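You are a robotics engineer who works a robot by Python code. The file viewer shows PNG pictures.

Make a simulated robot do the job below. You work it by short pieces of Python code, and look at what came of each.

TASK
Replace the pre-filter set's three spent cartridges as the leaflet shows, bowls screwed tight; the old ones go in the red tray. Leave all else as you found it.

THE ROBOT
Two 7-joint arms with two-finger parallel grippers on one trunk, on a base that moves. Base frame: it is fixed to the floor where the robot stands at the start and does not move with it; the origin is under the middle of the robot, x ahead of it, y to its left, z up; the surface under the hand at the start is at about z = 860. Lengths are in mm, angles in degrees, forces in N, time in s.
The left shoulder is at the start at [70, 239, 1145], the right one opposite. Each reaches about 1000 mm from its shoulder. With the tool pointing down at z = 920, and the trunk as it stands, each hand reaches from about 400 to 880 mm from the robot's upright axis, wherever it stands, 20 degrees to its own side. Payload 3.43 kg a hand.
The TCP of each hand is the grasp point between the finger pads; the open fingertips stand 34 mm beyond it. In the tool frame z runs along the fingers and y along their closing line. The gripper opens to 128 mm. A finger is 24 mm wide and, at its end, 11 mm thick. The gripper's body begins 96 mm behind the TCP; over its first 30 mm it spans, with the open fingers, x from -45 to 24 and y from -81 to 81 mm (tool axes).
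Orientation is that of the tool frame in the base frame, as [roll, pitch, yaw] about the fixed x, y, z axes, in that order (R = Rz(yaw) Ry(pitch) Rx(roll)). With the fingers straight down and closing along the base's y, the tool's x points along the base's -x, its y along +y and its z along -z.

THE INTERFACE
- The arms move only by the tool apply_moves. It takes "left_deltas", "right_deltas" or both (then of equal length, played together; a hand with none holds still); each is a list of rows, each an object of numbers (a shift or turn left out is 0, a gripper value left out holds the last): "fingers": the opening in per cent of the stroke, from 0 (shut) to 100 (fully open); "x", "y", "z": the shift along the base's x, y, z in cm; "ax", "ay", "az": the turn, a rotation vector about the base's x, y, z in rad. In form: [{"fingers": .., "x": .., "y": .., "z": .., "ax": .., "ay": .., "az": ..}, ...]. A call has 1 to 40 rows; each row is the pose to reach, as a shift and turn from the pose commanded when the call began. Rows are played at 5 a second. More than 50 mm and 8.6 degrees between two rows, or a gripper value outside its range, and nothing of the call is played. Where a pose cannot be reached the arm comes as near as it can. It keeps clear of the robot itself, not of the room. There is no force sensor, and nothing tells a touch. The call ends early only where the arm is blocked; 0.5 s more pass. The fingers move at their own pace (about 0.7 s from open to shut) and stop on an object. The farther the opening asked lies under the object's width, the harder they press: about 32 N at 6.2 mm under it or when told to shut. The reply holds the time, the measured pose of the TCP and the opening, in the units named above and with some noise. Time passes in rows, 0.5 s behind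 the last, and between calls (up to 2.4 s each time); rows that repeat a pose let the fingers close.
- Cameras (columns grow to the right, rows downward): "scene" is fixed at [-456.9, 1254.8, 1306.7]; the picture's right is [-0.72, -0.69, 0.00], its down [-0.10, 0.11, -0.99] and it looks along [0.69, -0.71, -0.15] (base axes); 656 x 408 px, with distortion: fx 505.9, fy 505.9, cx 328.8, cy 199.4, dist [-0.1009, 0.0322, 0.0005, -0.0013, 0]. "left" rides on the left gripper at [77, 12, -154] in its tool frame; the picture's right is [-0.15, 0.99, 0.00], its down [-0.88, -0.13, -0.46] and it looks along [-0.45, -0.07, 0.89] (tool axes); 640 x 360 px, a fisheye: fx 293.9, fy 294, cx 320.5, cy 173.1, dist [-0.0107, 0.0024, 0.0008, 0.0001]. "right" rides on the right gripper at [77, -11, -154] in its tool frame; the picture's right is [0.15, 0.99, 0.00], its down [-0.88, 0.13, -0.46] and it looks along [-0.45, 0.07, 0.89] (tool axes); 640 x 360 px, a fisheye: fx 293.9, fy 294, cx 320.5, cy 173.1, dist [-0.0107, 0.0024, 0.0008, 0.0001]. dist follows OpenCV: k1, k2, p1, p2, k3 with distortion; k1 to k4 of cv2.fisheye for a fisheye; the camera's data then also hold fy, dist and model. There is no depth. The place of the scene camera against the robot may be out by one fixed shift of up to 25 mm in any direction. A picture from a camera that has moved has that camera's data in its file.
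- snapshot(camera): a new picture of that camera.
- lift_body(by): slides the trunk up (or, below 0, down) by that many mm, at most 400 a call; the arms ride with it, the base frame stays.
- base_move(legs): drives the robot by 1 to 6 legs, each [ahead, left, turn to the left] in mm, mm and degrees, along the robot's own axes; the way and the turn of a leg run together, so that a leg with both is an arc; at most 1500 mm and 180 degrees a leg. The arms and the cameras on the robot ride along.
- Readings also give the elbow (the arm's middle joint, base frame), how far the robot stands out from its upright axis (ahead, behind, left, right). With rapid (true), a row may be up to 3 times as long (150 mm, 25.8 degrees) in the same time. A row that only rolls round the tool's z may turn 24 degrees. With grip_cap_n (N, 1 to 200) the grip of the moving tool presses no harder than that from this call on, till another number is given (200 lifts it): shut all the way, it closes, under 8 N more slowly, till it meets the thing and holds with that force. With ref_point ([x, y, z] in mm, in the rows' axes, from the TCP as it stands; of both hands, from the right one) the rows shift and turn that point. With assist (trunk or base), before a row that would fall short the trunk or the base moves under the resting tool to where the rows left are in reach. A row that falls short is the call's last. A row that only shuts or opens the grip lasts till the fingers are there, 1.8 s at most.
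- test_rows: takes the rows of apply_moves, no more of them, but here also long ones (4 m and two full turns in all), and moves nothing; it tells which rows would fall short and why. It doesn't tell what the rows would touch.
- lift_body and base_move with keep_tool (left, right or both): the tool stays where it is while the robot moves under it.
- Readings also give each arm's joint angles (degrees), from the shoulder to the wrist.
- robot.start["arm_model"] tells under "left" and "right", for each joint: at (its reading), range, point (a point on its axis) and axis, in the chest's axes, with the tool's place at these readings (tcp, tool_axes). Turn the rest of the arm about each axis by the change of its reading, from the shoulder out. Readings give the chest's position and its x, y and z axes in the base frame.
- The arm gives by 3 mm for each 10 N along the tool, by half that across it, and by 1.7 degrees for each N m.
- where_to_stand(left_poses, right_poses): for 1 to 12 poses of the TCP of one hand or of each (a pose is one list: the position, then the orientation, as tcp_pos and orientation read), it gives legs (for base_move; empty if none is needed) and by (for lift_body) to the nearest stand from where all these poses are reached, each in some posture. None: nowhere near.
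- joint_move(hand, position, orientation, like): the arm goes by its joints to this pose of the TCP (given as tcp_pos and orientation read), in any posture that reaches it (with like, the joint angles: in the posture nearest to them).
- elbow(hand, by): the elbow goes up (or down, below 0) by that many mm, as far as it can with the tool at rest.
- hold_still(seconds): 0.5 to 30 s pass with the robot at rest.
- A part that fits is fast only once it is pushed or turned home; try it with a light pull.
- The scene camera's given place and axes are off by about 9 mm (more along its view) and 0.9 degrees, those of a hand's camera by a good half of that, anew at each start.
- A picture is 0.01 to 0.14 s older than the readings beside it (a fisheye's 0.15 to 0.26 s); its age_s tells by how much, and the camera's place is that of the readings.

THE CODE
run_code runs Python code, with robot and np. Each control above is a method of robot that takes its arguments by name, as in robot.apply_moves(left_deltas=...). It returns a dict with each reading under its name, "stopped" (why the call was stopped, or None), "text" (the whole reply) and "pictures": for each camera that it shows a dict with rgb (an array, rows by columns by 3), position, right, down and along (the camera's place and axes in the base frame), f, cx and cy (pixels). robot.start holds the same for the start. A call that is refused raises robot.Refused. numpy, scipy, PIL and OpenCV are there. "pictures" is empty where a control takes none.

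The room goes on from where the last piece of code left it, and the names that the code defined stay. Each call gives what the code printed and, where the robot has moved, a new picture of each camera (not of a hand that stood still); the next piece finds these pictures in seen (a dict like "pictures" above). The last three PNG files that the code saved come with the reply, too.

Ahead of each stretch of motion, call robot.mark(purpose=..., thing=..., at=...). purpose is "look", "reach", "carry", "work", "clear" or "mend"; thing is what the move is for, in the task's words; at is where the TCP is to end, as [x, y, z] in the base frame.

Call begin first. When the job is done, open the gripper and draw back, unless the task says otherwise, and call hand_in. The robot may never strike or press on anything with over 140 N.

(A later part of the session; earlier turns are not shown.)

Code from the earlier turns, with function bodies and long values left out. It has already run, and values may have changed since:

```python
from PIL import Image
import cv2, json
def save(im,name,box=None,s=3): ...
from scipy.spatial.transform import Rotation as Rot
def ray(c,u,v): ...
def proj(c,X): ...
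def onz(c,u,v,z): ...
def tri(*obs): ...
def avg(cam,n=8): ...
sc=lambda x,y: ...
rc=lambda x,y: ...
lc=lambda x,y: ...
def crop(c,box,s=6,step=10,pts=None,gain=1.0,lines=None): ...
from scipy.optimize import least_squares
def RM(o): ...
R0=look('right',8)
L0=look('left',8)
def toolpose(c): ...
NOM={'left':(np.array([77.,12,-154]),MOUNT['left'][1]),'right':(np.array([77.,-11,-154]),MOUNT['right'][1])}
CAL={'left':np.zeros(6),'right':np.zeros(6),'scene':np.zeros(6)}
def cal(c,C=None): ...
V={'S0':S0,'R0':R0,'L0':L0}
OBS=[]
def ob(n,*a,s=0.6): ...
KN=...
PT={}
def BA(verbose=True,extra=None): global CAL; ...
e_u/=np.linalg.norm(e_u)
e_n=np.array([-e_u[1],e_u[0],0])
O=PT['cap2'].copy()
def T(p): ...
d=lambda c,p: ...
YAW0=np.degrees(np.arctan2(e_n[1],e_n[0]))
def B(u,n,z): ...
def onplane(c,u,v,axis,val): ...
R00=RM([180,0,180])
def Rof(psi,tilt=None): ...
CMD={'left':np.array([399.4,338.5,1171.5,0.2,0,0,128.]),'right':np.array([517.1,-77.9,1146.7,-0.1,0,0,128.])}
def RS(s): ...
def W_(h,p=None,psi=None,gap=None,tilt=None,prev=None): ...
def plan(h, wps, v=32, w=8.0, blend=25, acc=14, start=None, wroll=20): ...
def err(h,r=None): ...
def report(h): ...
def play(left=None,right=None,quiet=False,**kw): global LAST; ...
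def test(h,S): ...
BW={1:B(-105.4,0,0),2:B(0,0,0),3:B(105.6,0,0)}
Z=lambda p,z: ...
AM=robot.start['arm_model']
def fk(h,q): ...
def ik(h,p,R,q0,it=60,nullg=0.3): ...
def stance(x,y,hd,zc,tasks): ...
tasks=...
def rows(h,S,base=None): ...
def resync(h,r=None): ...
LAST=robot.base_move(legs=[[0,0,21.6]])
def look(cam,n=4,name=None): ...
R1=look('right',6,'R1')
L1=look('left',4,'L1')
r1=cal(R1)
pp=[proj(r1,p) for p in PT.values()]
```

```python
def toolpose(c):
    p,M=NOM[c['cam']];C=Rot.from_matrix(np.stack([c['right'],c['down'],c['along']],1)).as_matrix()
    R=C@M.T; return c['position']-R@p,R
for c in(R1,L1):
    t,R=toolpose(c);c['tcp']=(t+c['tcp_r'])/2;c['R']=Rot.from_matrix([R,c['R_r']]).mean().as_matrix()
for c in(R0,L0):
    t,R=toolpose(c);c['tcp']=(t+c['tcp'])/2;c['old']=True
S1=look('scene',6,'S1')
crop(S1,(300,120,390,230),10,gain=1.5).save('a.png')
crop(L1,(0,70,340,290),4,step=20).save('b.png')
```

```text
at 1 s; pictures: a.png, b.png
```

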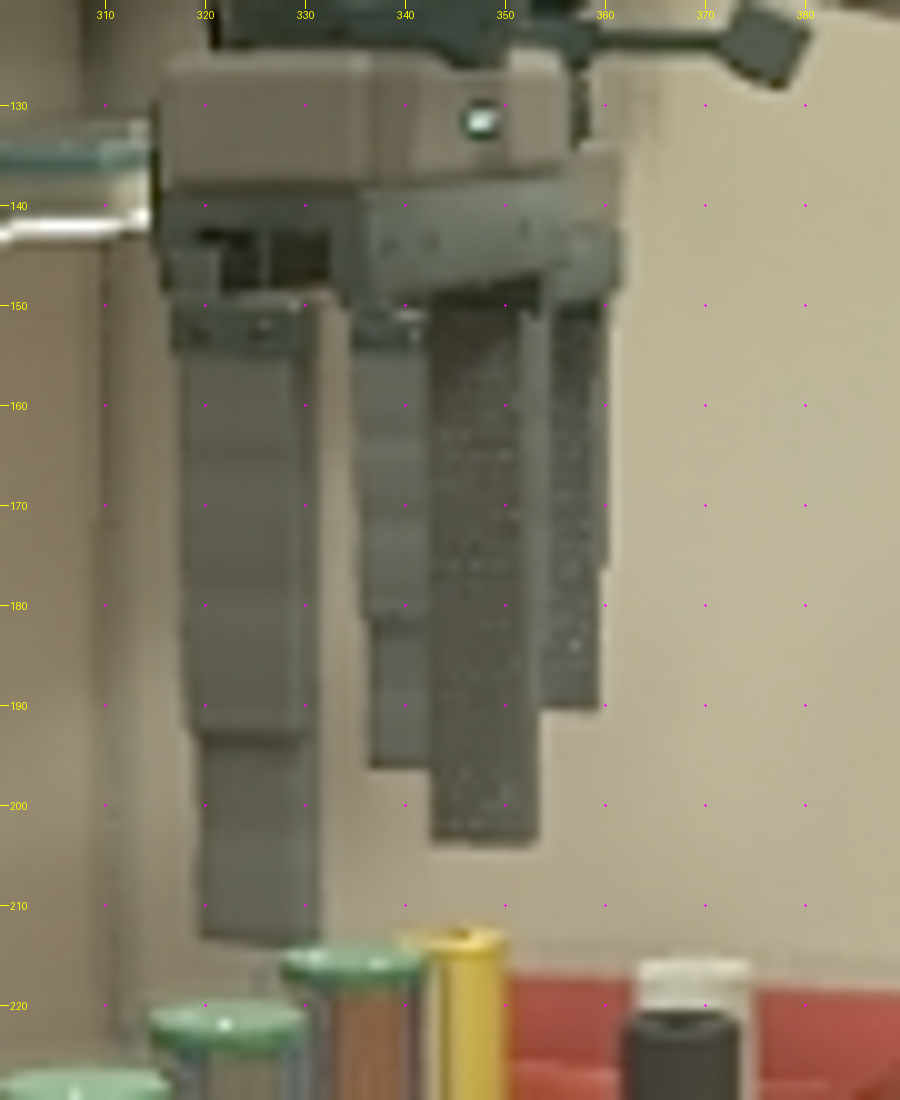

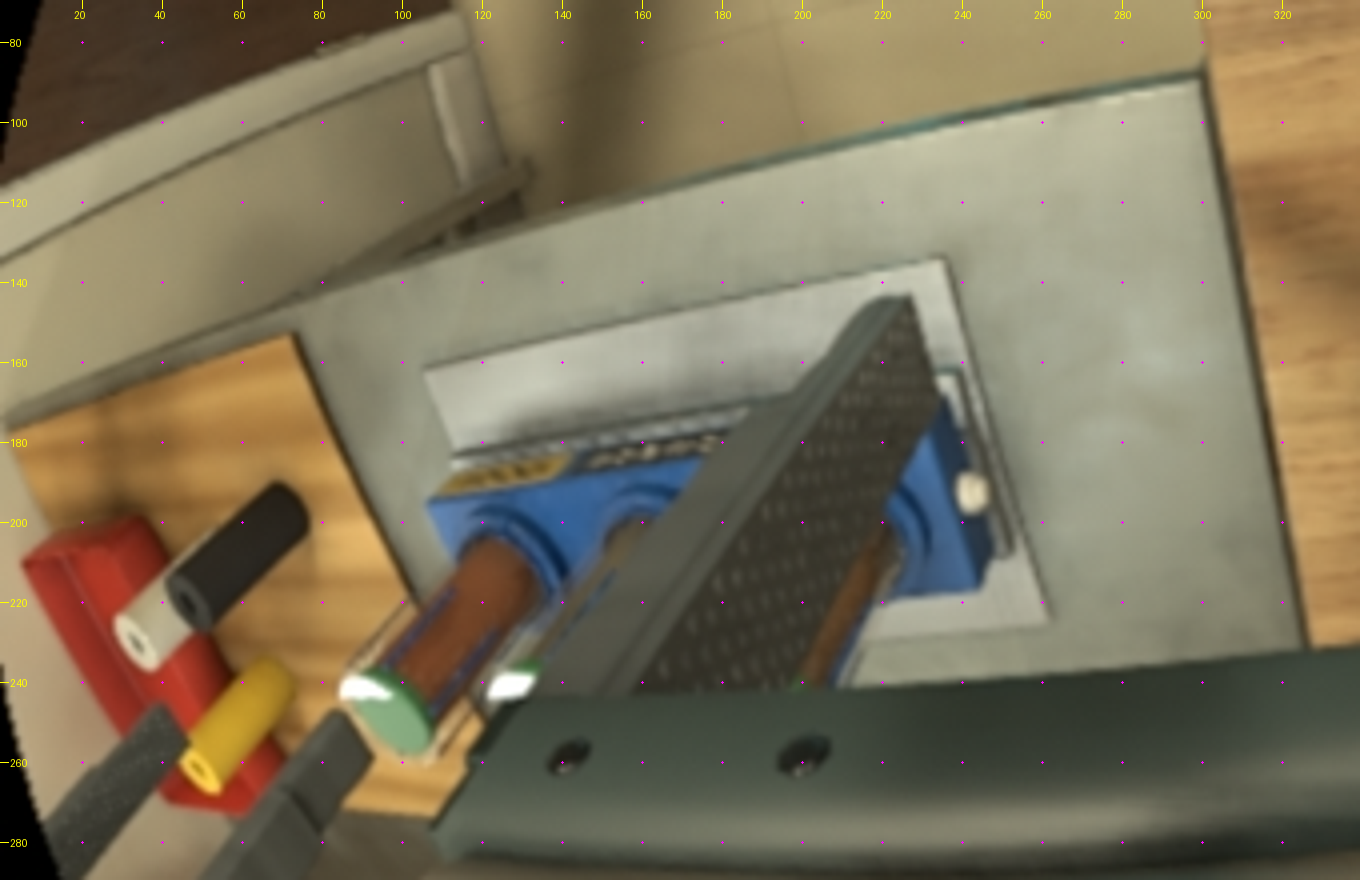

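```python
ob('cap3',('R1',306.8,165.3),('L1',96.5,248.3),s=.7);ob('cap1',('R1',484.5,187))
ob('plFR',('R1',280,51),('L1',105.3,161.8));ob('plFL',('R1',479.5,86.3),('L1',236,134))
ob('blFR',('R1',278.5,94.5),('L1',106,195),s=1);ob('blFL',('R1',480.3,126.3),s=1);ob('blBL',('L1',244,217),s=1)
ob('plBL',('L0',369,163),('L1',262,225))
ob('bdFL',('R1',217,21),('L1',72.5,152.5),s=1);ob('bdFR',('R1',28.7,41.5),s=1)
ob('black',('R1',133.5,104.5),('L1',46.8,220),s=.7);ob('white',('R1',83.3,120),('L1',33.5,230),s=.7)
ob('yellow',('R1',84,180.3),('L1',49.3,261.7),('S0',345.2,213),s=.7)
ob('trayFR',('R1',17.5,88.5),('L1',5,210.5),s=1.5)
ob('lfBR',('R0',377,229),('R1',233.8,200),s=.8)
KN+=[('S0','L1',(0,69.5,34),325.4,213.7,.7),('S0','L1',(0,-69.5,34),347.9,203.8,.7),('S0','R1',(0,69.5,34),340.5,196.2,1.2),('S0','R1',(0,-69.5,34),355.5,190.4,1.2)]
VD={};FR=np.zeros(3)
def vpose(k,vd,fr):
    c=V[k]
    if c['cam']=='scene': return c
    o=dict(c);d=vd.get(k,np.zeros(6));t=c['tcp']+d[:3];R=Rot.from_rotvec(np.radians(d[3:])).as_matrix()@c['R']
    if c.get('old'):
        Q=Rot.from_euler('z',fr[2],degrees=True).as_matrix();t=Q@t+[fr[0],fr[1],0];R=Q@R
    o['tcp'],o['R']=t,R;return o
def CV(k): return cal(vpose(k,VD,FR))
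def BA(verbose=True,extra=None):
    global CAL,FR,TIPD
    names=sorted({o[0] for o in OBS});used={o[1] for o in OBS}|{k[0] for k in KN}|{k[1] for k in KN};vs=[k for k in V if k in used and V[k]['cam']!='scene']
    for n in names:
        if n not in PT: PT[n]=tri(*[(CV(v),u,w) for m,v,u,w,s in OBS if m==n])[0]
    x0=np.concatenate([CAL['left'],CAL['right'],CAL['scene'],[0,0],FR]+[VD.get(k,np.zeros(6)) for k in vs]+[PT[n] for n in names]);i1=23+6*len(vs)
    def f(x,det=False):
        C={'left':x[:6],'right':x[6:12],'scene':x[12:18]};pt=dict(zip(names,x[i1:].reshape(-1,3)));vd=dict(zip(vs,x[23:i1].reshape(-1,6)))
        vp={k:vpose(k,vd,x[20:23]) for k in used};cv={k:cal(v,C) for k,v in vp.items()};r=[];D=[]
        for n,v,u,w,s in OBS:
            e=proj(cv[v],pt[n])-[u,w]; r+=list(e/s); D.append((n,v,e.round(1)))
        for v,tv,p,u,w,s in KN:
            p=np.array(p,float); p=p+[0,np.sign(p[1])*x[19],x[18]]
            e=proj(cv[v],vp[tv]['tcp']+vp[tv]['R']@p)-[u,w]; r+=list(e/s); D.append((tv+str(p.round()),v,e.round(1)))
        r+=list(x[:6]/[3,3,4,.5,.5,.5])+list(x[6:12]/[3,3,4,.5,.5,.5])+list(x[12:18]/[18,18,18,.8,.8,.8])+[x[18]/2,x[19]/1]+list(x[20:23]/[15,15,2])
        for k in vs: r+=list(vd[k]/[.8,.8,.8,.15,.15,.15])
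        r+=[(pt['cap1'][2]-pt['cap3'][2])/.5,(pt['cap1'][2]-pt['cap2'][2])/.5,(pt['black'][2]-pt['white'][2])/.5,(pt['black'][2]-pt['yellow'][2])/.5,(pt['plFR'][2]-pt['plFL'][2])/.5,(pt['plBL'][2]-pt['plFL'][2])/.5,(pt['bdFR'][2]-pt['bdFL'][2])/.5]
        if extra: r+=list(extra(pt))
        return D if det else np.array(r)
    s=least_squares(f,x0,loss='soft_l1',f_scale=2,max_nfev=25);x=s.x
    CAL={'left':x[:6],'right':x[6:12],'scene':x[12:18]};FR=x[20:23];TIPD=x[18:20];PT.update(zip(names,x[i1:].reshape(-1,3)));VD.update(zip(vs,x[23:i1].reshape(-1,6)))
    if verbose:
        print({k:v.round(2) for k,v in CAL.items()},'tip',x[18:20].round(2),'frame',FR,s.cost)
        print({k:VD[k] for k in vs})
        print([d for d in f(x,True) if np.abs(d[2]).max()>1.2])
def reframe():
    global e_u,e_n,O,YAW0,BW
    e_u=PT['plFR']-PT['plFL']+PT['cap3']-PT['cap1'];e_u[2]=0;e_u/=np.linalg.norm(e_u);e_n=np.array([-e_u[1],e_u[0],0])
    O=(PT['cap1']+PT['cap2']+PT['cap3'])/3;O[2]=0;YAW0=np.degrees(np.arctan2(e_n[1],e_n[0]));d=np.linalg.norm(PT['cap3']-PT['cap1'])/2
    BW={1:B(-d,0,0),2:B(0,0,0),3:B(d,0,0)};print('O',O,'yaw',YAW0,'pitch',d)
    for n in PT: print(n,PT[n].round(1),T(PT[n]))
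BA();reframe()
```

```text
{'left': array([-0.05,  3.87, -7.88,  0.02,  0.08, -0.54]), 'right': array([ 0.94,  0.18, -4.59,  0.13,  0.01,  0.29]), 'scene': array([-27.53,  -9.28,   3.16,   0.07,   0.07,   0.42])} tip [3.08 0.75] frame [-0.66  0.39  1.21] 23.83986189010377
{'R0': array([-0.26,  0.29, -0.12,  0.01,  0.02,  0.09]), 'L0': array([ 0.26, -0.29, -0.03, -0.04,  0.02, -0.04]), 'R1': array([ 0.28, -0.08,  0.29,  0.01,  0.  , -0.14]), 'L1': array([-0.23,  0.1 , -0.15,  0.03,  0.01,  0.05])}
[('R1[ 0. 70. 37.]', 'S0', array([ 1.3, -0.2])), ('R1[  0. -70.  37.]', 'S0', array([ 2.1, -0.5]))]
O [515.68 230.36   0.  ] yaw 22.75294223672049 pitch 104.89853669885571
bdFL [488.3 -67.8 864.1] [ 264.4 -140.6  864.1]
bdFR [ 671.3 -508.   864.1] [ 741.1 -142.1  864.1]
blBL [493.8 387.  912.8] [-152.9   40.4  912.8]
blFL [417.2 354.9 911.8] [-152.9  -42.6  911.8]
blFR [535.9  72.5 910.6] [153.3 -42.4 910.6]
black [618.1 -98.5 976. ] [342.9 -32.7 976. ]
cap1 [ 475.3  327.1 1036.3] [-104.8    0.2 1036.3]
cap2 [ 515.6  230.4 1036.2] [  -0.1   -0.1 1036.2]
cap3 [ 556.2  133.5 1036.3] [ 105.    -0.1 1036.3]
lfBL [598.6 470.5 862.8] [-189.4  169.4  862.8]
lfTL [ 739.   524.7 1123.4] [-185.1  319.8 1123.4]
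plFL [360.9 342.4 863.1] [-163.2  -99.5  863.1]
plFR [487.2  41.9 863.1] [162.8 -99.1 863.1]
trayFR [ 753.7 -460.8  915.4] [729.5 -47.8 915.4]
white [ 683.  -185.4  976. ] [448.1  -6.5 976. ]
lfBR [756.9  83.8 867.6] [228.4 165.8 867.6]
plBL [541.6 418.1 863.1] [-163.1   96.5  863.1]
yellow [ 791.4 -169.2  976. ] [475.1  99.8 976. ]
at 1 s; pictures: none, as the robot has not moved
```

```python
for k in(3,2,1):
    S=[W_('right',Z(BW[k],1095),0)]+[W_('right',Z(BW[k],1025),a) for a in np.arange(-200,-290,-10)]
    print(k,'CW');test('right',S)
    S=[W_('right',Z(BW[k],1095),0)]+[W_('right',Z(BW[k],1025),a) for a in np.arange(50,140,10)]
    print(k,'CCW');test('right',S)
```

```text
3 CW
every row is in reach
3 CCW
right hand would fall short: row 7, 8, 9, 10 (row 7: joint 6, 7 at its end (1 is at the shoulder); short by 1.0 mm and 6.0 degrees; another posture of the arm reaches the last pose; with assist the robot looks for a place from which the rows are in reach)
2 CW
every row is in reach
2 CCW
right hand would fall short: row 8, 9, 10 (row 8: joint 7 at its end (1 is at the shoulder); short by 1.0 mm and 12.0 degrees; another posture of the arm reaches the last pose; with assist the robot looks for a place from which the rows are in reach)
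1 CW
every row is in reach
1 CCW
right hand would fall short: row 8, 9, 10 (row 8: joint 7 at its end (1 is at the shoulder); short by 0.0 mm and 12.0 degrees; another posture of the arm reaches the last pose; with assist the robot looks for a place from which the rows are in reach)
at 1 s; pictures: scene
```

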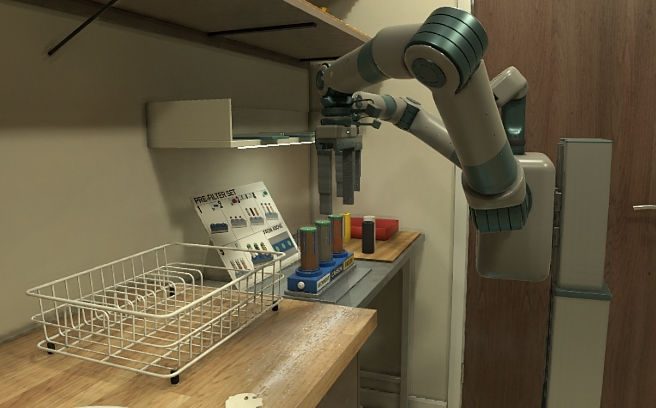

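```python
CMD['right'][:3]=R1['tcp'];CMD['right'][4:6]=0;CMD['left'][:3]=L1['tcp'];CMD['left'][4:6]=0
def look(cam,n=4,name=None):
    L=[robot.snapshot(camera=cam)['pictures'][cam] for _ in range(n)]
    c=dict(L[-1]); c['rgb']=np.mean([l['rgb'].astype(float) for l in L],0); c['cam']=cam
    if cam!='scene':
        tr=np.array(LAST[cam+'_tcp_pos']);Rr=RM(LAST[cam+'_orientation']);c['gap']=LAST[cam+'_finger_gap'];c['cmd']=CMD[cam].copy()
        t,R=toolpose(c);c['tcp']=(t+tr)/2;c['R']=Rot.from_matrix([R,Rr]).mean().as_matrix();c['tcp_c'],c['R_c'],c['tcp_r'],c['R_r']=t,R,tr,Rr
        print(cam,'campose-cmd',(t-CMD[cam][:3]).round(1),np.degrees(Rot.from_matrix(R@RS(CMD[cam]).T).as_rotvec()).round(2))
    if name: V[name]=c
    return c
S=plan('right',[dict(p=B(103,-24,1105),psi=-170,gap=96),dict(p=Z(BW[3],1090),psi=-247.3,gap=84)],w=8.4,blend=10);print(len(S));test('right',S)
robot.mark(purpose='reach',thing='bowl of the resin stage',at=Z(BW[3],1020).tolist())
play(right=S);R2=look('right',6,'R2');r2=cal(R2)
crop(R2,(0,0,640,360),2,step=20,pts=[proj(r2,p) for p in PT.values()]).save('a.png')
```

```text
35
every row is in reach
right t 9.8 pos [556.8, 131.7, 1090.6] T [ 106.9   -0.2 1090.6] psi -247.3 err [ 0.5 -1.9  0.6] [0.09 0.04 0.  ] gap 84.4 j [137.4, 17.0, -130.0, 99.8, -45.4, 67.1, 146.0] elb [466.9, -181.3, 1439.8] stop None
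right campose-cmd [ 0.  -1.3 -0.7] [-0.08  0.08 -0.05]
at 10 s; pictures: scene, right, a.png
```

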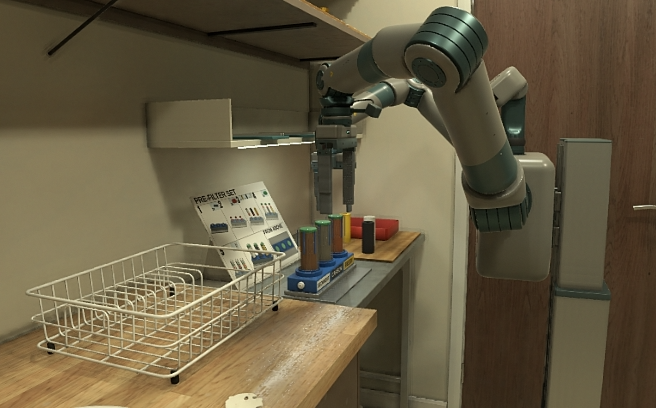

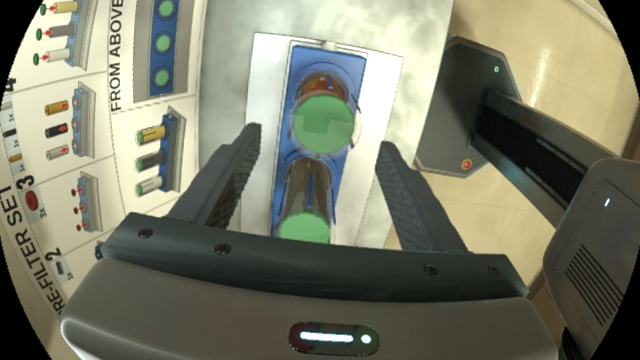

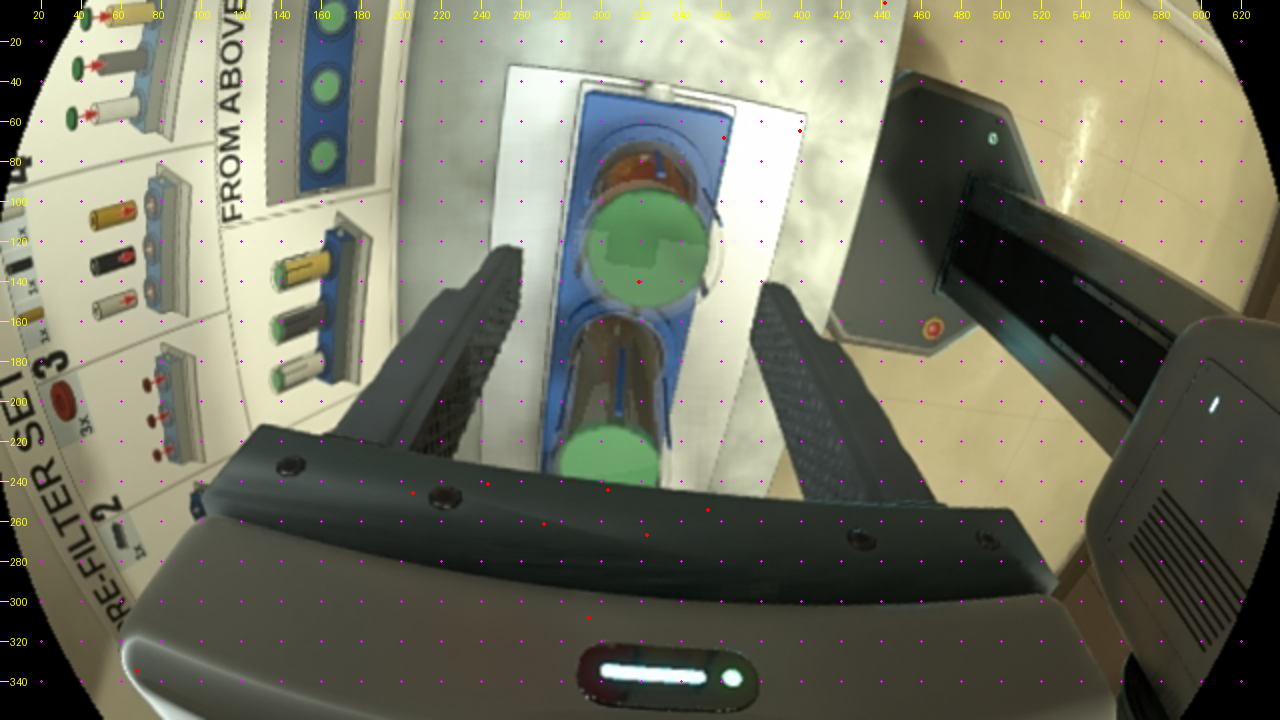

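```python
r=robot.snapshot(camera='right');c=r['pictures']['right'];print(r['text'],{k:v for k,v in c.items() if k!='rgb'});print(R2['position'],R2['age_s'],R1['age_s'])
R2b=look('right',8);print(np.abs(R2b['rgb']-R2['rgb']).mean())
g=lambda c:cv2.cvtColor(c['rgb'].astype(np.float32),cv2.COLOR_RGB2GRAY)
print(cv2.phaseCorrelate(g(R2)[10:170,265:375],g(R2b)[10:170,265:375]),cv2.phaseCorrelate(g(R2)[10:170,20:200],g(R2b)[10:170,20:200]))
L1b=look('left',4);print(cv2.phaseCorrelate(g(L1)[20:130,250:390],g(L1b)[20:130,250:390]),L1['position'],L1b['position'])
save(np.rot90(R2b['rgb'][0:300,0:215],-1),'a.png',None,5)
crop(R2b,(235,20,415,250),6).save('b.png')
```

```text
taken {'position': array([ 596.3,   65.7, 1243.3]), 'right': array([-0.86, -0.52,  0.  ]), 'down': array([-0.46,  0.76,  0.46]), 'along': array([-0.24,  0.39, -0.89]), 'f': 293.9, 'cx': 320.5, 'cy': 173.1, 'fy': 294.0, 'dist': array([-0.01,  0.  ,  0.  ,  0.  ]), 'model': 'fisheye', 'age_s': 0.211}
[ 596.3   65.7 1243.3] 0.211 0.218
right campose-cmd [ 0.  -1.3 -0.7] [-0.08  0.08 -0.05]
3.649160578221451
((-0.018897536376819346, 0.015202256146480408), 0.9986134499311448) ((-0.009600951264829405, -2.7350805240189402e-05), 1.000258289774259)
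left campose-cmd [ 1.2 -1.3 -0.3] [-0.24 -0.09  0.14]
((-0.10398569605713703, 0.3922713256310715), 0.5784375708412242) [ 166.5  444.8 1324.4] [ 168.3  443.7 1324. ]
at 10 s; pictures: a.png, b.png
```

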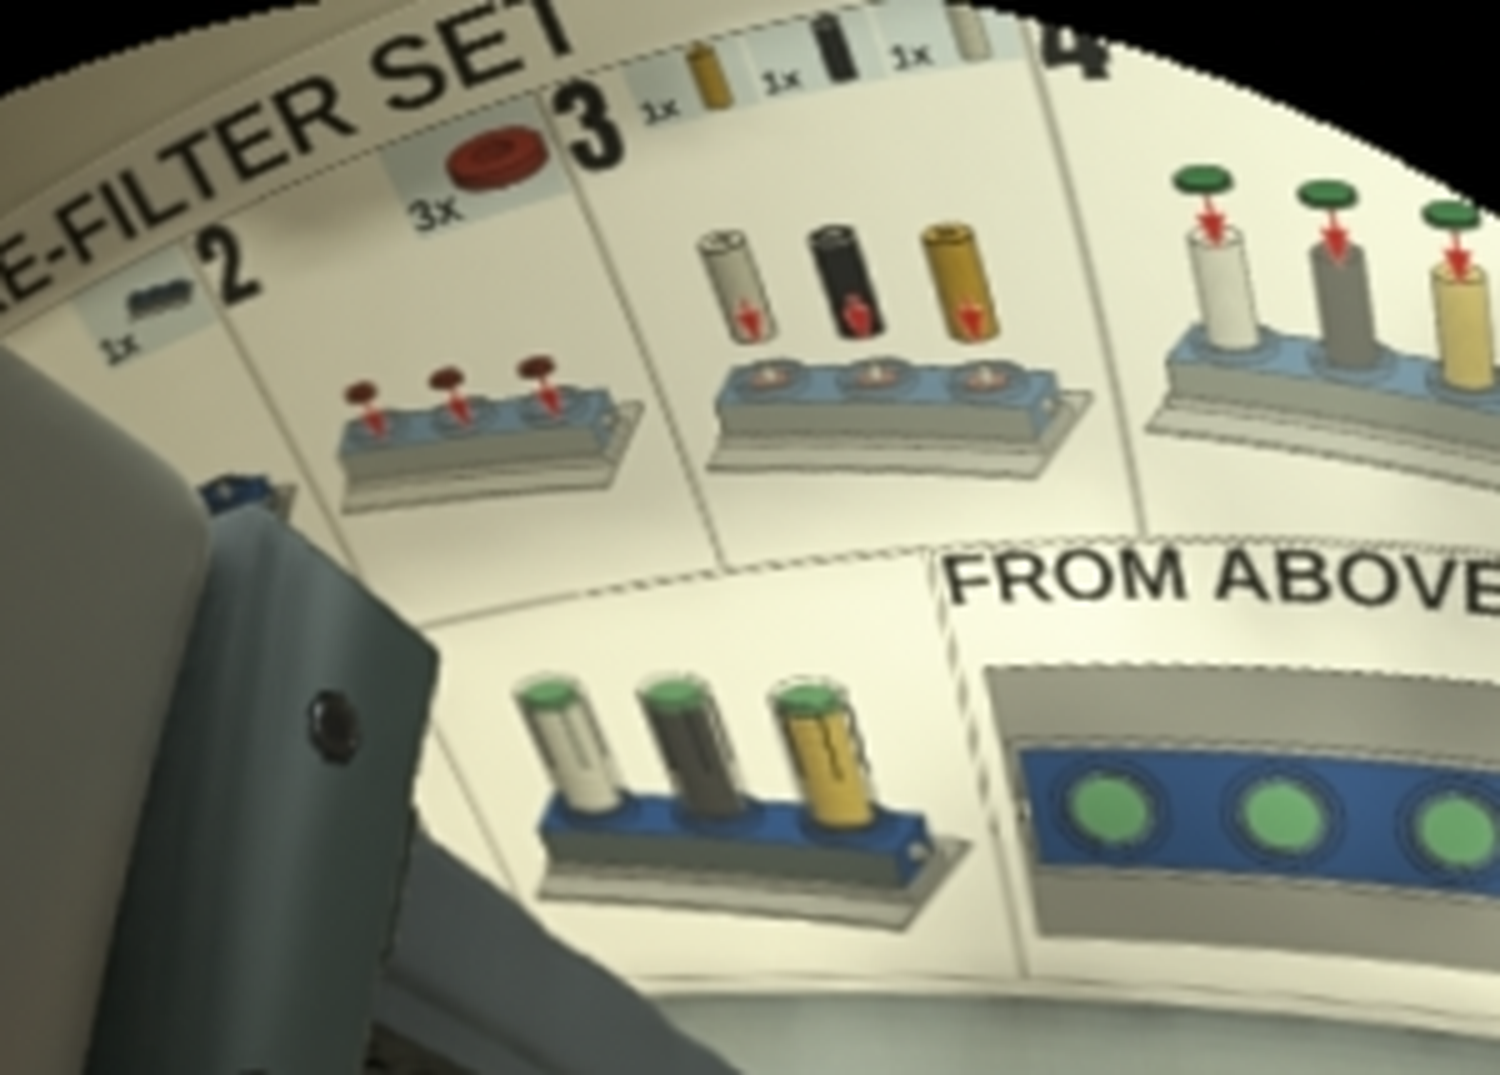

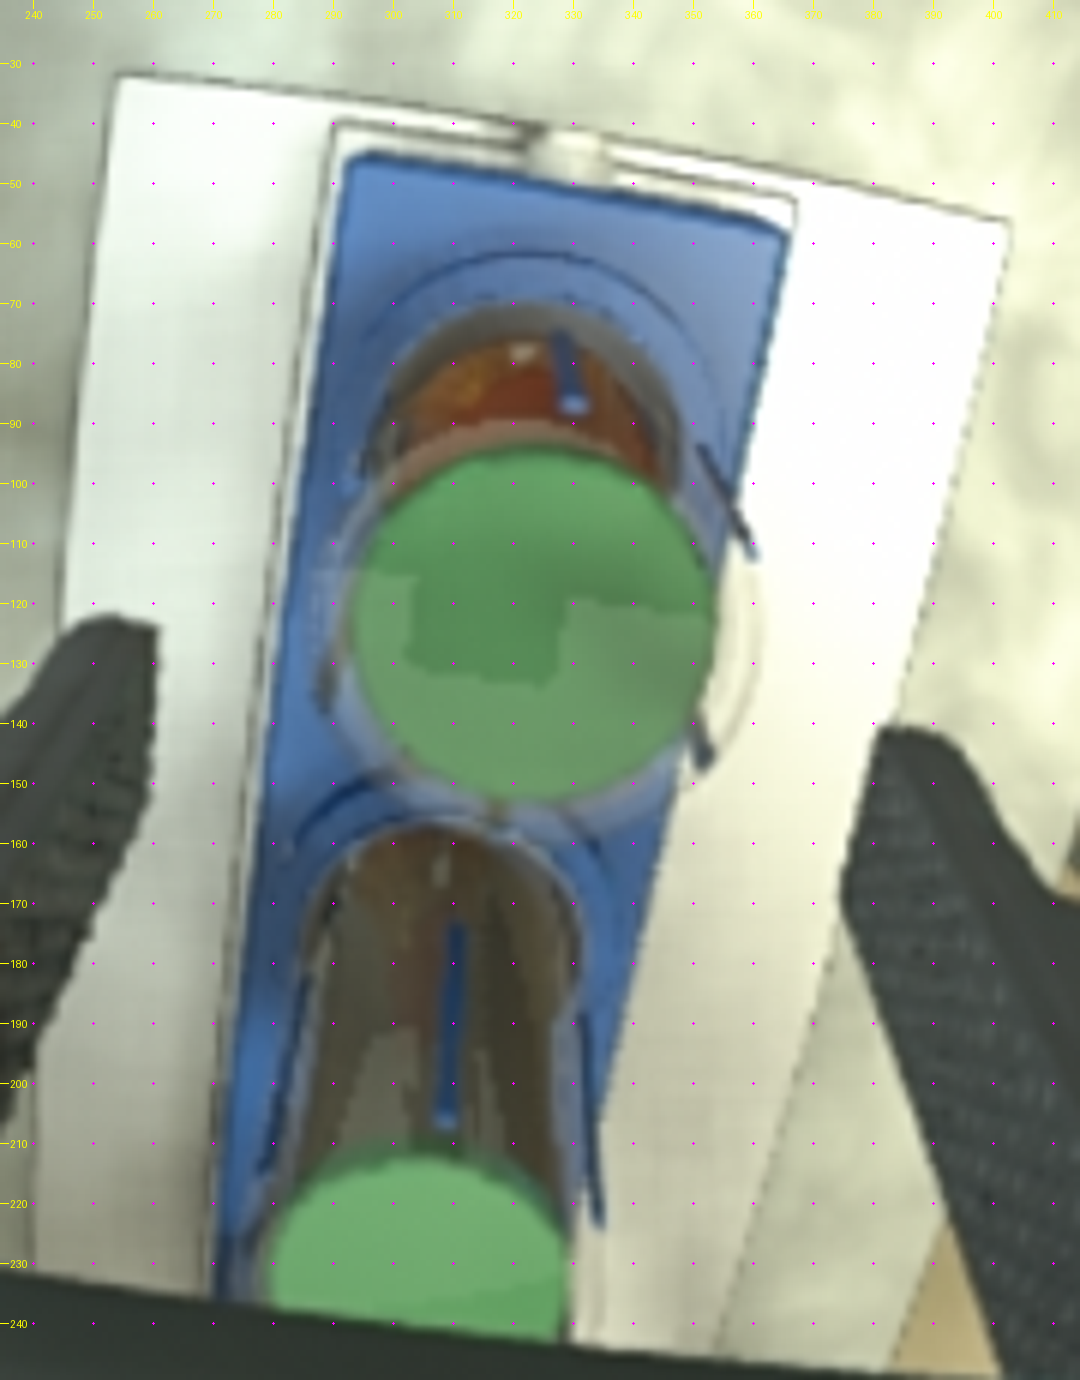

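```python
W=Image.new('RGB',(1360,1400))
W.paste(crop(L1,(0,80,340,255),4,step=20,pts=[proj(CV('L1'),p) for p in PT.values()]),(0,0));W.paste(crop(L1b,(0,80,340,255),4,step=20,pts=[proj(CV('L1'),p) for p in PT.values()]),(0,700));W.save('a.png')
S2=look('scene',6,'S2');crop(S2,(300,120,390,230),10,gain=1.5).save('b.png')
print(LAST['text'])
```

```text
t: 9.8
left_tcp_pos: [244.1, 460.1, 1170.6]
left_orientation: [-179.9, -0.1, -158.1]
left_finger_gap: 127.9
left_joint angles: [-8.4, 129.9, 31.6, 123.1, 133.2, -83.2, 45.0]
left_elbow: [-77.9, 568.2, 1424.4]
right_tcp_pos: [556.8, 131.7, 1090.6]
right_orientation: [-180.0, 0.1, -67.3]
right_finger_gap: 84.4
right_joint angles: [137.4, 17.0, -130.0, 99.8, -45.4, 67.1, 146.0]
right_elbow: [466.9, -181.3, 1439.8]
right joints allow a turn about the tool's z of: [40.0, -340.0]
trunk travel left (down, up): [-625.0, 315.0]
robot x, y, heading: [-1.2, -0.5, 22.0]
stands out: [631.0, 299.0, 646.0, 418.0]
chest position: [2.6, 3.5, 1145.2]
chest axes: [[0.928, 0.3725, -0.0031], [-0.3725, 0.928, -0.0011], [0.0025, 0.0022, 1.0]]
at 10 s; pictures: a.png, b.png
```

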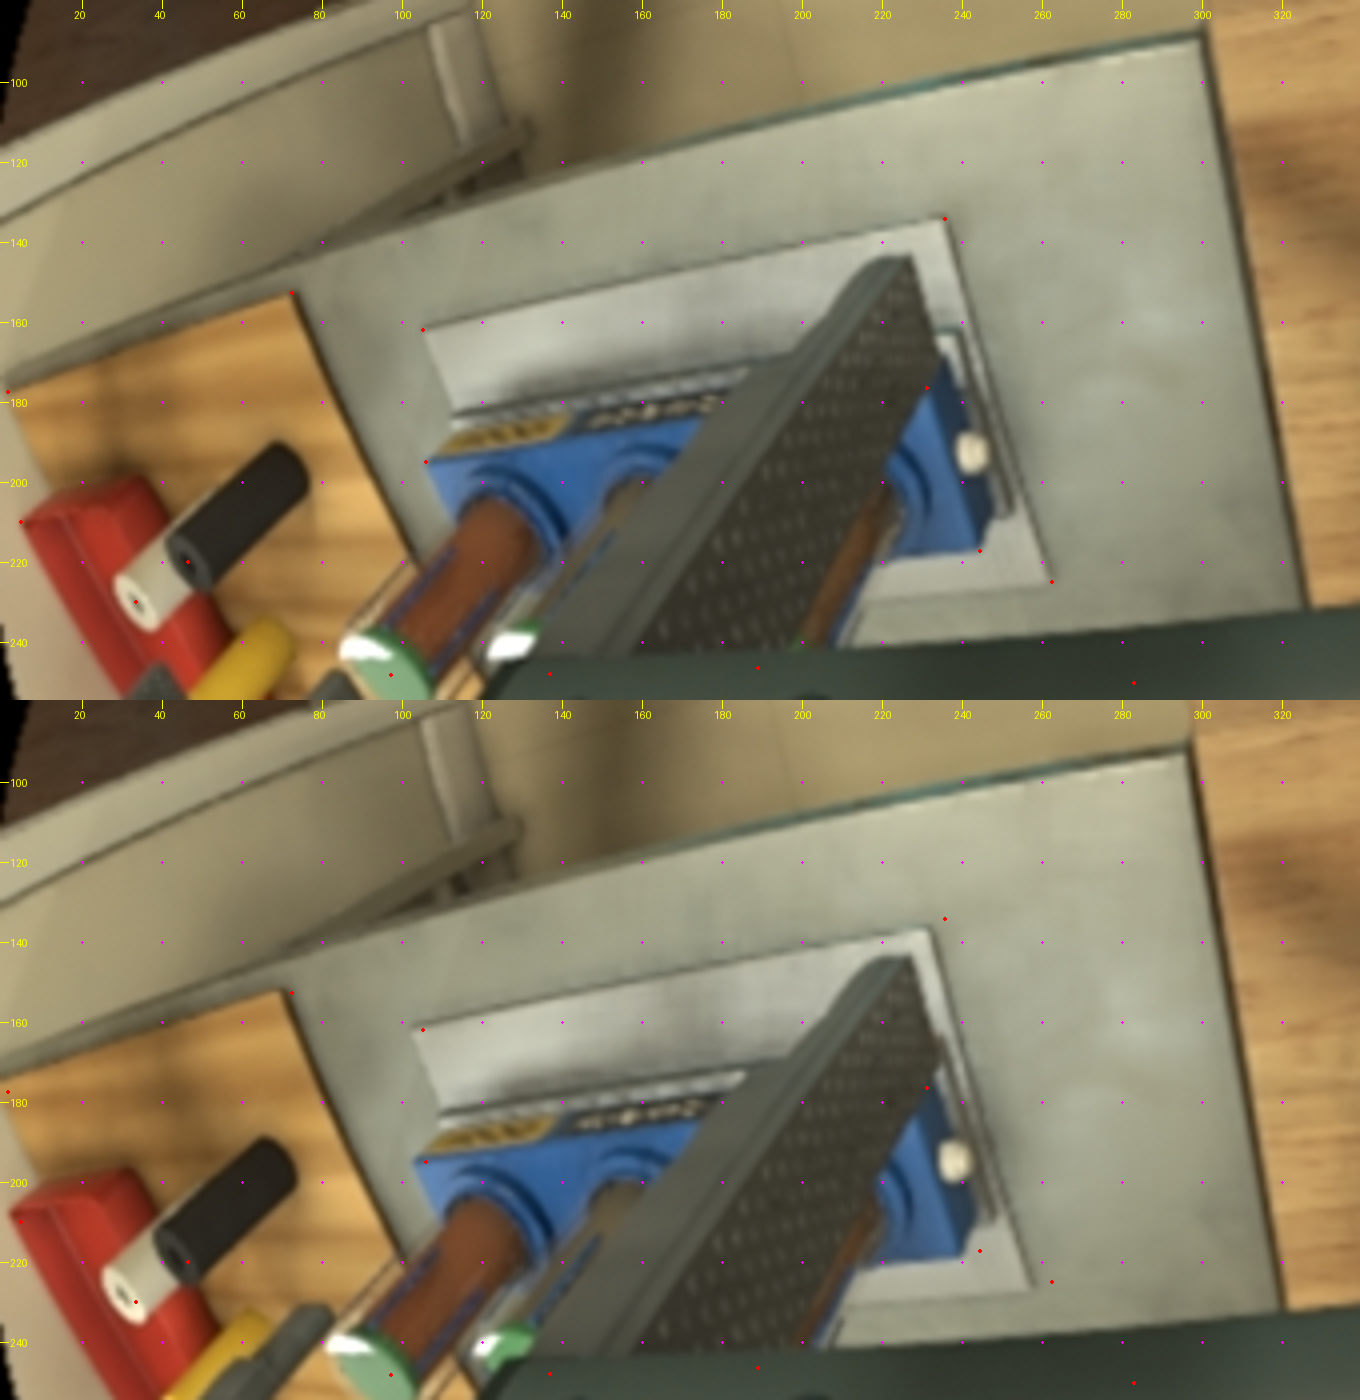

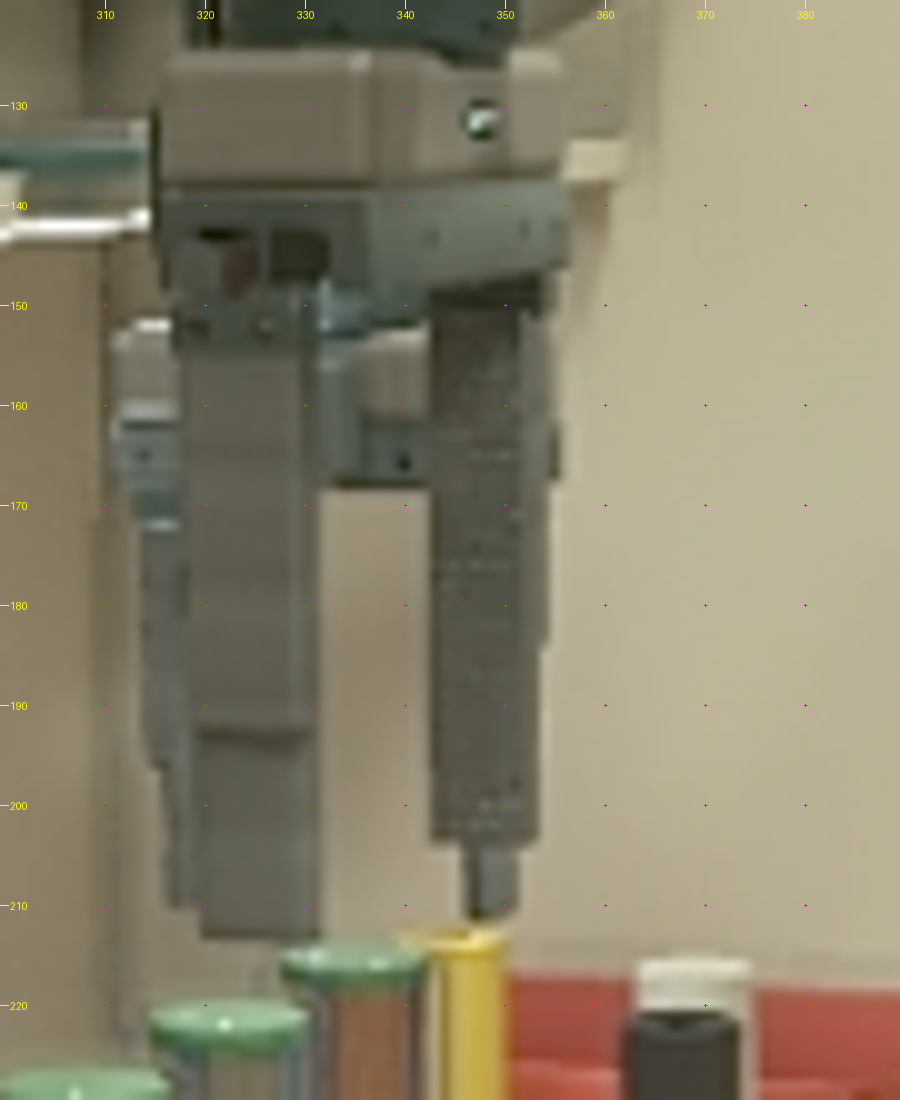

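```python
V['L1b']=L1b;V['R2']=R2b;R2=R2b
KN[:]=[k for k in KN if k[1] not in('L1','R1')]
KN+=[('S0','L1b',(0,69.5,34),325.4,213.4,.7),('S0','L1b',(0,-69.5,34),347.9,203.8,.7),('S0','R2',(0,-47.7,34),348.6,211.3,1.2)]
for (x,y),(u,w) in zip([(12,-42.2),(-12,-42.2),(12,42.2),(-12,42.2)],[(261.2,123.5),(259.5,154),(380.5,140.7),(374.3,169.5)]): KN.append(('R2','R2',(x,y,34),u,w,.7))
ob('cap3',('R2',323.2,123.3),s=.5);ob('plFR',('R2',403,56.3));ob('blFR',('R2',366,58.7),s=1);ob('cap2',('R2',304.3,233),s=1.5)
ob('plFL',('L1b',232,136.3));ob('plFR',('L1b',102.5,161.8));ob('plBL',('L1b',258,226.5));ob('black',('L1b',43.5,218.3),s=.8);ob('white',('L1b',30.5,227.8),s=.8);ob('bdFL',('L1b',70,152),s=1)
VSIG={'R1':np.array([15,15,1,.2,.2,1.5]),'L1':np.array([15,15,1,.2,.2,1.5])}
for k in('R1','L1'): V[k]['old']=True
import inspect
def BA(verbose=True,extra=None):
    global CAL,FR,TIPD
    names=sorted({o[0] for o in OBS});used={o[1] for o in OBS}|{k[0] for k in KN}|{k[1] for k in KN};vs=[k for k in V if k in used and V[k]['cam']!='scene']
    for n in names:
        if n not in PT: PT[n]=tri(*[(CV(v),u,w) for m,v,u,w,s in OBS if m==n])[0]
    x0=np.concatenate([CAL['left'],CAL['right'],CAL['scene'],[0,0],FR]+[VD.get(k,np.zeros(6)) for k in vs]+[PT[n] for n in names]);i1=23+6*len(vs)
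    def f(x,det=False):
        C={'left':x[:6],'right':x[6:12],'scene':x[12:18]};pt=dict(zip(names,x[i1:].reshape(-1,3)));vd=dict(zip(vs,x[23:i1].reshape(-1,6)))
        vp={k:vpose(k,vd,x[20:23]) for k in used};cv={k:cal(v,C) for k,v in vp.items()};r=[];D=[]
        for n,v,u,w,s in OBS:
            e=proj(cv[v],pt[n])-[u,w]; r+=list(e/s); D.append((n,v,e.round(1)))
        for v,tv,p,u,w,s in KN:
            p=np.array(p,float); p=p+[0,np.sign(p[1])*x[19],x[18]]
            e=proj(cv[v],vp[tv]['tcp']+vp[tv]['R']@p)-[u,w]; r+=list(e/s); D.append((tv+str(p.round()),v,e.round(1)))
        r+=list(x[:6]/[3,3,4,.5,.5,.5])+list(x[6:12]/[3,3,4,.5,.5,.5])+list(x[12:18]/[18,18,18,.8,.8,.8])+[x[18]/2,x[19]/1]+list(x[20:23]/[5,5,.6])
        for k in vs: r+=list(vd[k]/VSIG.get(k,[.8,.8,.8,.15,.15,.15]))
        r+=[(pt['cap1'][2]-pt['cap3'][2])/.5,(pt['cap1'][2]-pt['cap2'][2])/.5,(pt['black'][2]-pt['white'][2])/.5,(pt['black'][2]-pt['yellow'][2])/.5,(pt['plFR'][2]-pt['plFL'][2])/.5,(pt['plBL'][2]-pt['plFL'][2])/.5,(pt['bdFR'][2]-pt['bdFL'][2])/.5]
        if extra: r+=list(extra(pt))
        return D if det else np.array(r)
    s=least_squares(f,x0,loss='soft_l1',f_scale=2,max_nfev=25);x=s.x
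    CAL={'left':x[:6],'right':x[6:12],'scene':x[12:18]};FR=x[20:23];TIPD=x[18:20];PT.update(zip(names,x[i1:].reshape(-1,3)));VD.update(zip(vs,x[23:i1].reshape(-1,6)))
    if verbose:
        print({k:v.round(2) for k,v in CAL.items()},'tip',x[18:20].round(2),'frame',FR,s.cost)
        print({k:VD[k] for k in vs})
        print([d for d in f(x,True) if np.abs(d[2]).max()>1.2])
BA();reframe()
def circ(p,z,r,n=60):
    a=np.linspace(0,2*np.pi,n);return np.stack([p[0]+r*np.cos(a),p[1]+r*np.sin(a),np.full(n,z)],1)
r2=CV('R2');crop(R2,(265,40,385,180),9,pts=np.concatenate([proj(r2,circ(BW[3],z,r,40)) for z,r in((1036,23),(1040,27.5),(922,35))])).save('a.png')
print('cap in tool',r2['R'].T@(PT['cap3']-r2['tcp']))
```

```text
{'left': array([-0.02,  3.85, -8.07,  0.03,  0.09, -0.56]), 'right': array([ 1.08, -0.  , -4.23,  0.05,  0.06,  0.14]), 'scene': array([-17.12,   0.57,   2.2 ,   0.18,   0.81,   0.65])} tip [2.97 0.72] frame [ 0.45 -2.    0.12] 68.96347703191473
{'R0': array([ 0.03, -0.03, -0.13, -0.  ,  0.02,  0.02]), 'L0': array([-0.05,  0.02, -0.13, -0.  ,  0.02,  0.02]), 'R1': array([  3.37, -11.7 ,   0.48,   0.04,   0.01,  -1.44]), 'L1': array([ 8.81, -3.57, -0.05, -0.03,  0.01, -1.14]), 'R2': array([-0.08,  0.11, -0.15,  0.01, -0.01, -0.  ]), 'L1b': array([ 0.1 , -0.06,  0.14,  0.02, -0.01, -0.01])}
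[('R2[  0. -48.  37.]', 'S0', array([-29.8,  -1.5]))]
O [521.41 218.2    0.  ] yaw 21.755263470815358 pitch 105.24503596436905
bdFL [488.7 -80.1 862.9] [ 265.  -140.9  862.9]
bdFR [ 664.6 -524.5  862.9] [ 742.8 -142.3  862.9]
blBL [502.8 376.1 910.6] [-153.5   41.2  910.6]
blFL [425. 345. 910.] [-153.5  -42.5  910. ]
blFR [538.5  60.2 909.9] [153.1 -42.7 909.9]
black [ 618.1 -113.1  975.4] [343.5 -33.  975.4]
cap1 [ 482.7  315.9 1035.4] [-105.1    0.2 1035.4]
cap2 [ 521.2  218.4 1035.3] [  -0.2   -0.1 1035.3]
cap3 [ 560.3  120.3 1035.5] [ 105.4   -0.1 1035.5]
lfBL [609.  457.8 861.3] [-190.   170.2  861.3]
lfTL [ 751.2  511.5 1122.9] [-187.2  322.1 1122.9]
plFL [368.2 333.6 860.9] [-164.   -99.5  860.9]
plFR [489.9  29.6 861. ] [163.5 -99.2 861. ]
trayFR [ 747.2 -477.5  915.5] [729.9 -48.2 915.5]
white [ 681.6 -201.2  975.4] [448.9  -6.7 975.4]
lfBR [760.2  66.9 867.4] [229.  165.7 867.4]
plBL [551.1 406.7 861. ] [-164.    97.4  861. ]
yellow [ 790.9 -187.2  975.4] [476.5 100.  975.4]
cap in tool [12.42  0.96 54.32]
at 10 s; pictures: a.png
```

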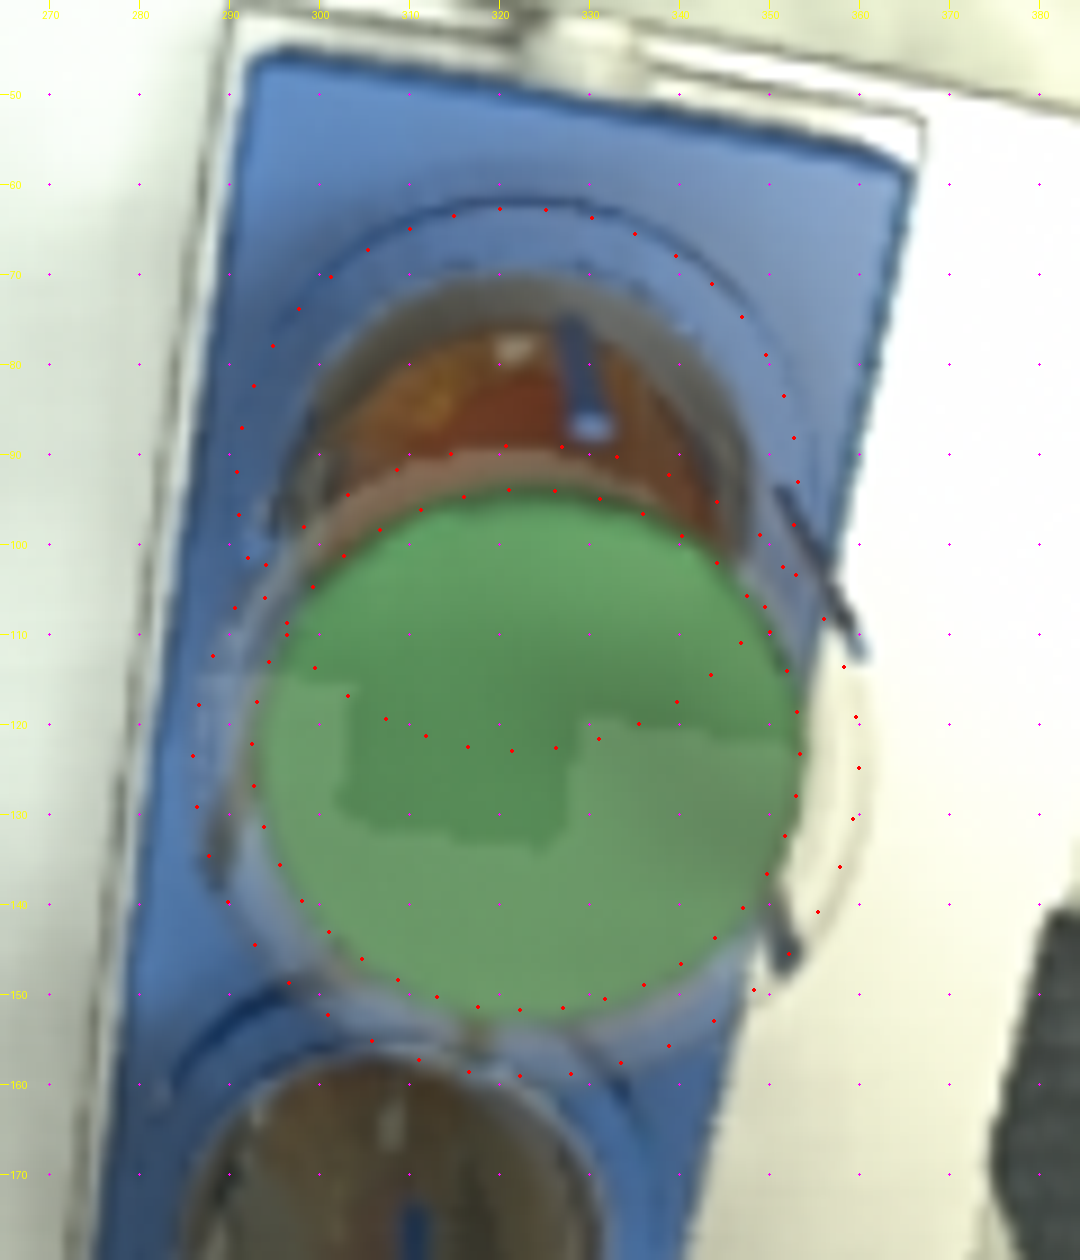

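```python
KN[:]=[(k if not(k[0]=='S0' and k[1]=='R2') else ('S0','R2',(0,47.7,34),348.6,211.3,1.2)) for k in KN]
BA(False);reframe()
CMD['right'][:3]+=[0.2,-1.3,0]
def grip(h,gap=0,n=1): 
    return np.array([W_(h,gap=gap)]*n)
def tail(S,n=1): return np.concatenate([S,np.repeat(S[-1:],n,0)])
def then(h,S,gap,n=1):
    s=S[-1].copy();s[6]=gap;return np.concatenate([S,[s]*n])
S=plan('right',[dict(p=Z(BW[3],1070)),dict(p=Z(BW[3],1015))],v=24,blend=15)
play(right=then('right',tail(S),0))
R3=look('right',4,'R3')
def twist(h,dpsi,dz=0,w=16,acc=6,start=None):
    s0=(CMD[h] if start is None else start).copy();n=1
    while True:
        k=np.arange(n)+.5;sp=np.minimum(np.minimum(k,n-k)*acc,w)
        if sp.sum()>=abs(dpsi): break
        n+=1
    f=np.cumsum(sp)/sp.sum();S=np.repeat(s0[None],n,0);S[:,3]+=f*dpsi;S[:,2]+=f*dz;return S
if 50<LAST['right_finger_gap']<60:
    robot.mark(purpose='work',thing='bowl of the resin stage',at=Z(BW[3],1015).tolist())
    play(right=twist('right',40,0.3,w=10,acc=5));R4=look('right',4,'R4')
    W=Image.new('RGB',(1280,1440));W.paste(crop(R3,(160,0,480,180),4,step=20),(0,0));W.paste(crop(R4,(160,0,480,180),4,step=20,pts=[proj(CV('R4'),p) for p in PT.values()]),(0,720));W.save('a.png')
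```

```text
O [521.31 218.16   0.  ] yaw 21.763045958653663 pitch 105.23108626985955
bdFL [488.6 -80.3 862.8] [ 265.  -141.1  862.8]
bdFR [ 664.4 -524.8  862.8] [ 743.  -142.6  862.8]
blBL [502.5 376.  910.8] [-153.5   41.1  910.8]
blFL [424.9 344.9 910.1] [-153.5  -42.6  910.1]
blFR [538.4  60.1 909.8] [153.2 -42.8 909.8]
black [ 618.  -113.3  975.3] [343.7 -33.1 975.3]
cap1 [ 482.5  315.9 1035.3] [-105.1    0.2 1035.3]
cap2 [ 521.1  218.3 1035.3] [  -0.2   -0.1 1035.3]
cap3 [ 560.3  120.3 1035.4] [ 105.3   -0.1 1035.4]
lfBL [608.9 457.7 861.2] [-190.   170.2  861.2]
lfTL [ 750.9  510.9 1122.9] [-186.7  321.7 1122.9]
plFL [368.  333.5 861. ] [-164.   -99.6  861. ]
plFR [489.7  29.5 861. ] [163.5 -99.3 861. ]
trayFR [ 747.2 -478.1  915.2] [730.4 -48.4 915.2]
white [ 681.5 -201.5  975.3] [449.1  -6.8 975.3]
lfBR [760.2  66.8 867.3] [229.1 165.7 867.3]
plBL [550.9 406.6 861. ] [-164.    97.4  861. ]
yellow [ 790.8 -187.5  975.3] [476.7  99.9 975.3]
right t 12.2 pos [562.7, 118.8, 1016.5] T [ 107.6    1.6 1016.5] psi -247.3 err [ 2.4 -1.6  1.5] [0.09 0.04 0.  ] gap 57.4 j [133.0, 17.4, -134.1, 105.1, -51.5, 58.6, 149.2] elb [488.1, -174.9, 1413.7] stop None
right campose-cmd [ 1.1 -1.4  0.3] [-0.09  0.07 -0.17]
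right t 13.9 pos [563.0, 119.7, 1016.0] T [ 106.9    2.2 1016. ] psi -207.3 err [ 2.7 -0.7  0.7] [ 0.05  0.09 -0.5 ] gap 57.4 j [126.5, 22.2, -123.8, 104.9, -59.9, 66.7, 115.9] elb [519.0, -198.2, 1375.5] stop None
right campose-cmd [2.8 1.5 1.1] [-0.1   0.02 -0.69]
at 14 s; pictures: scene, right, a.png
```

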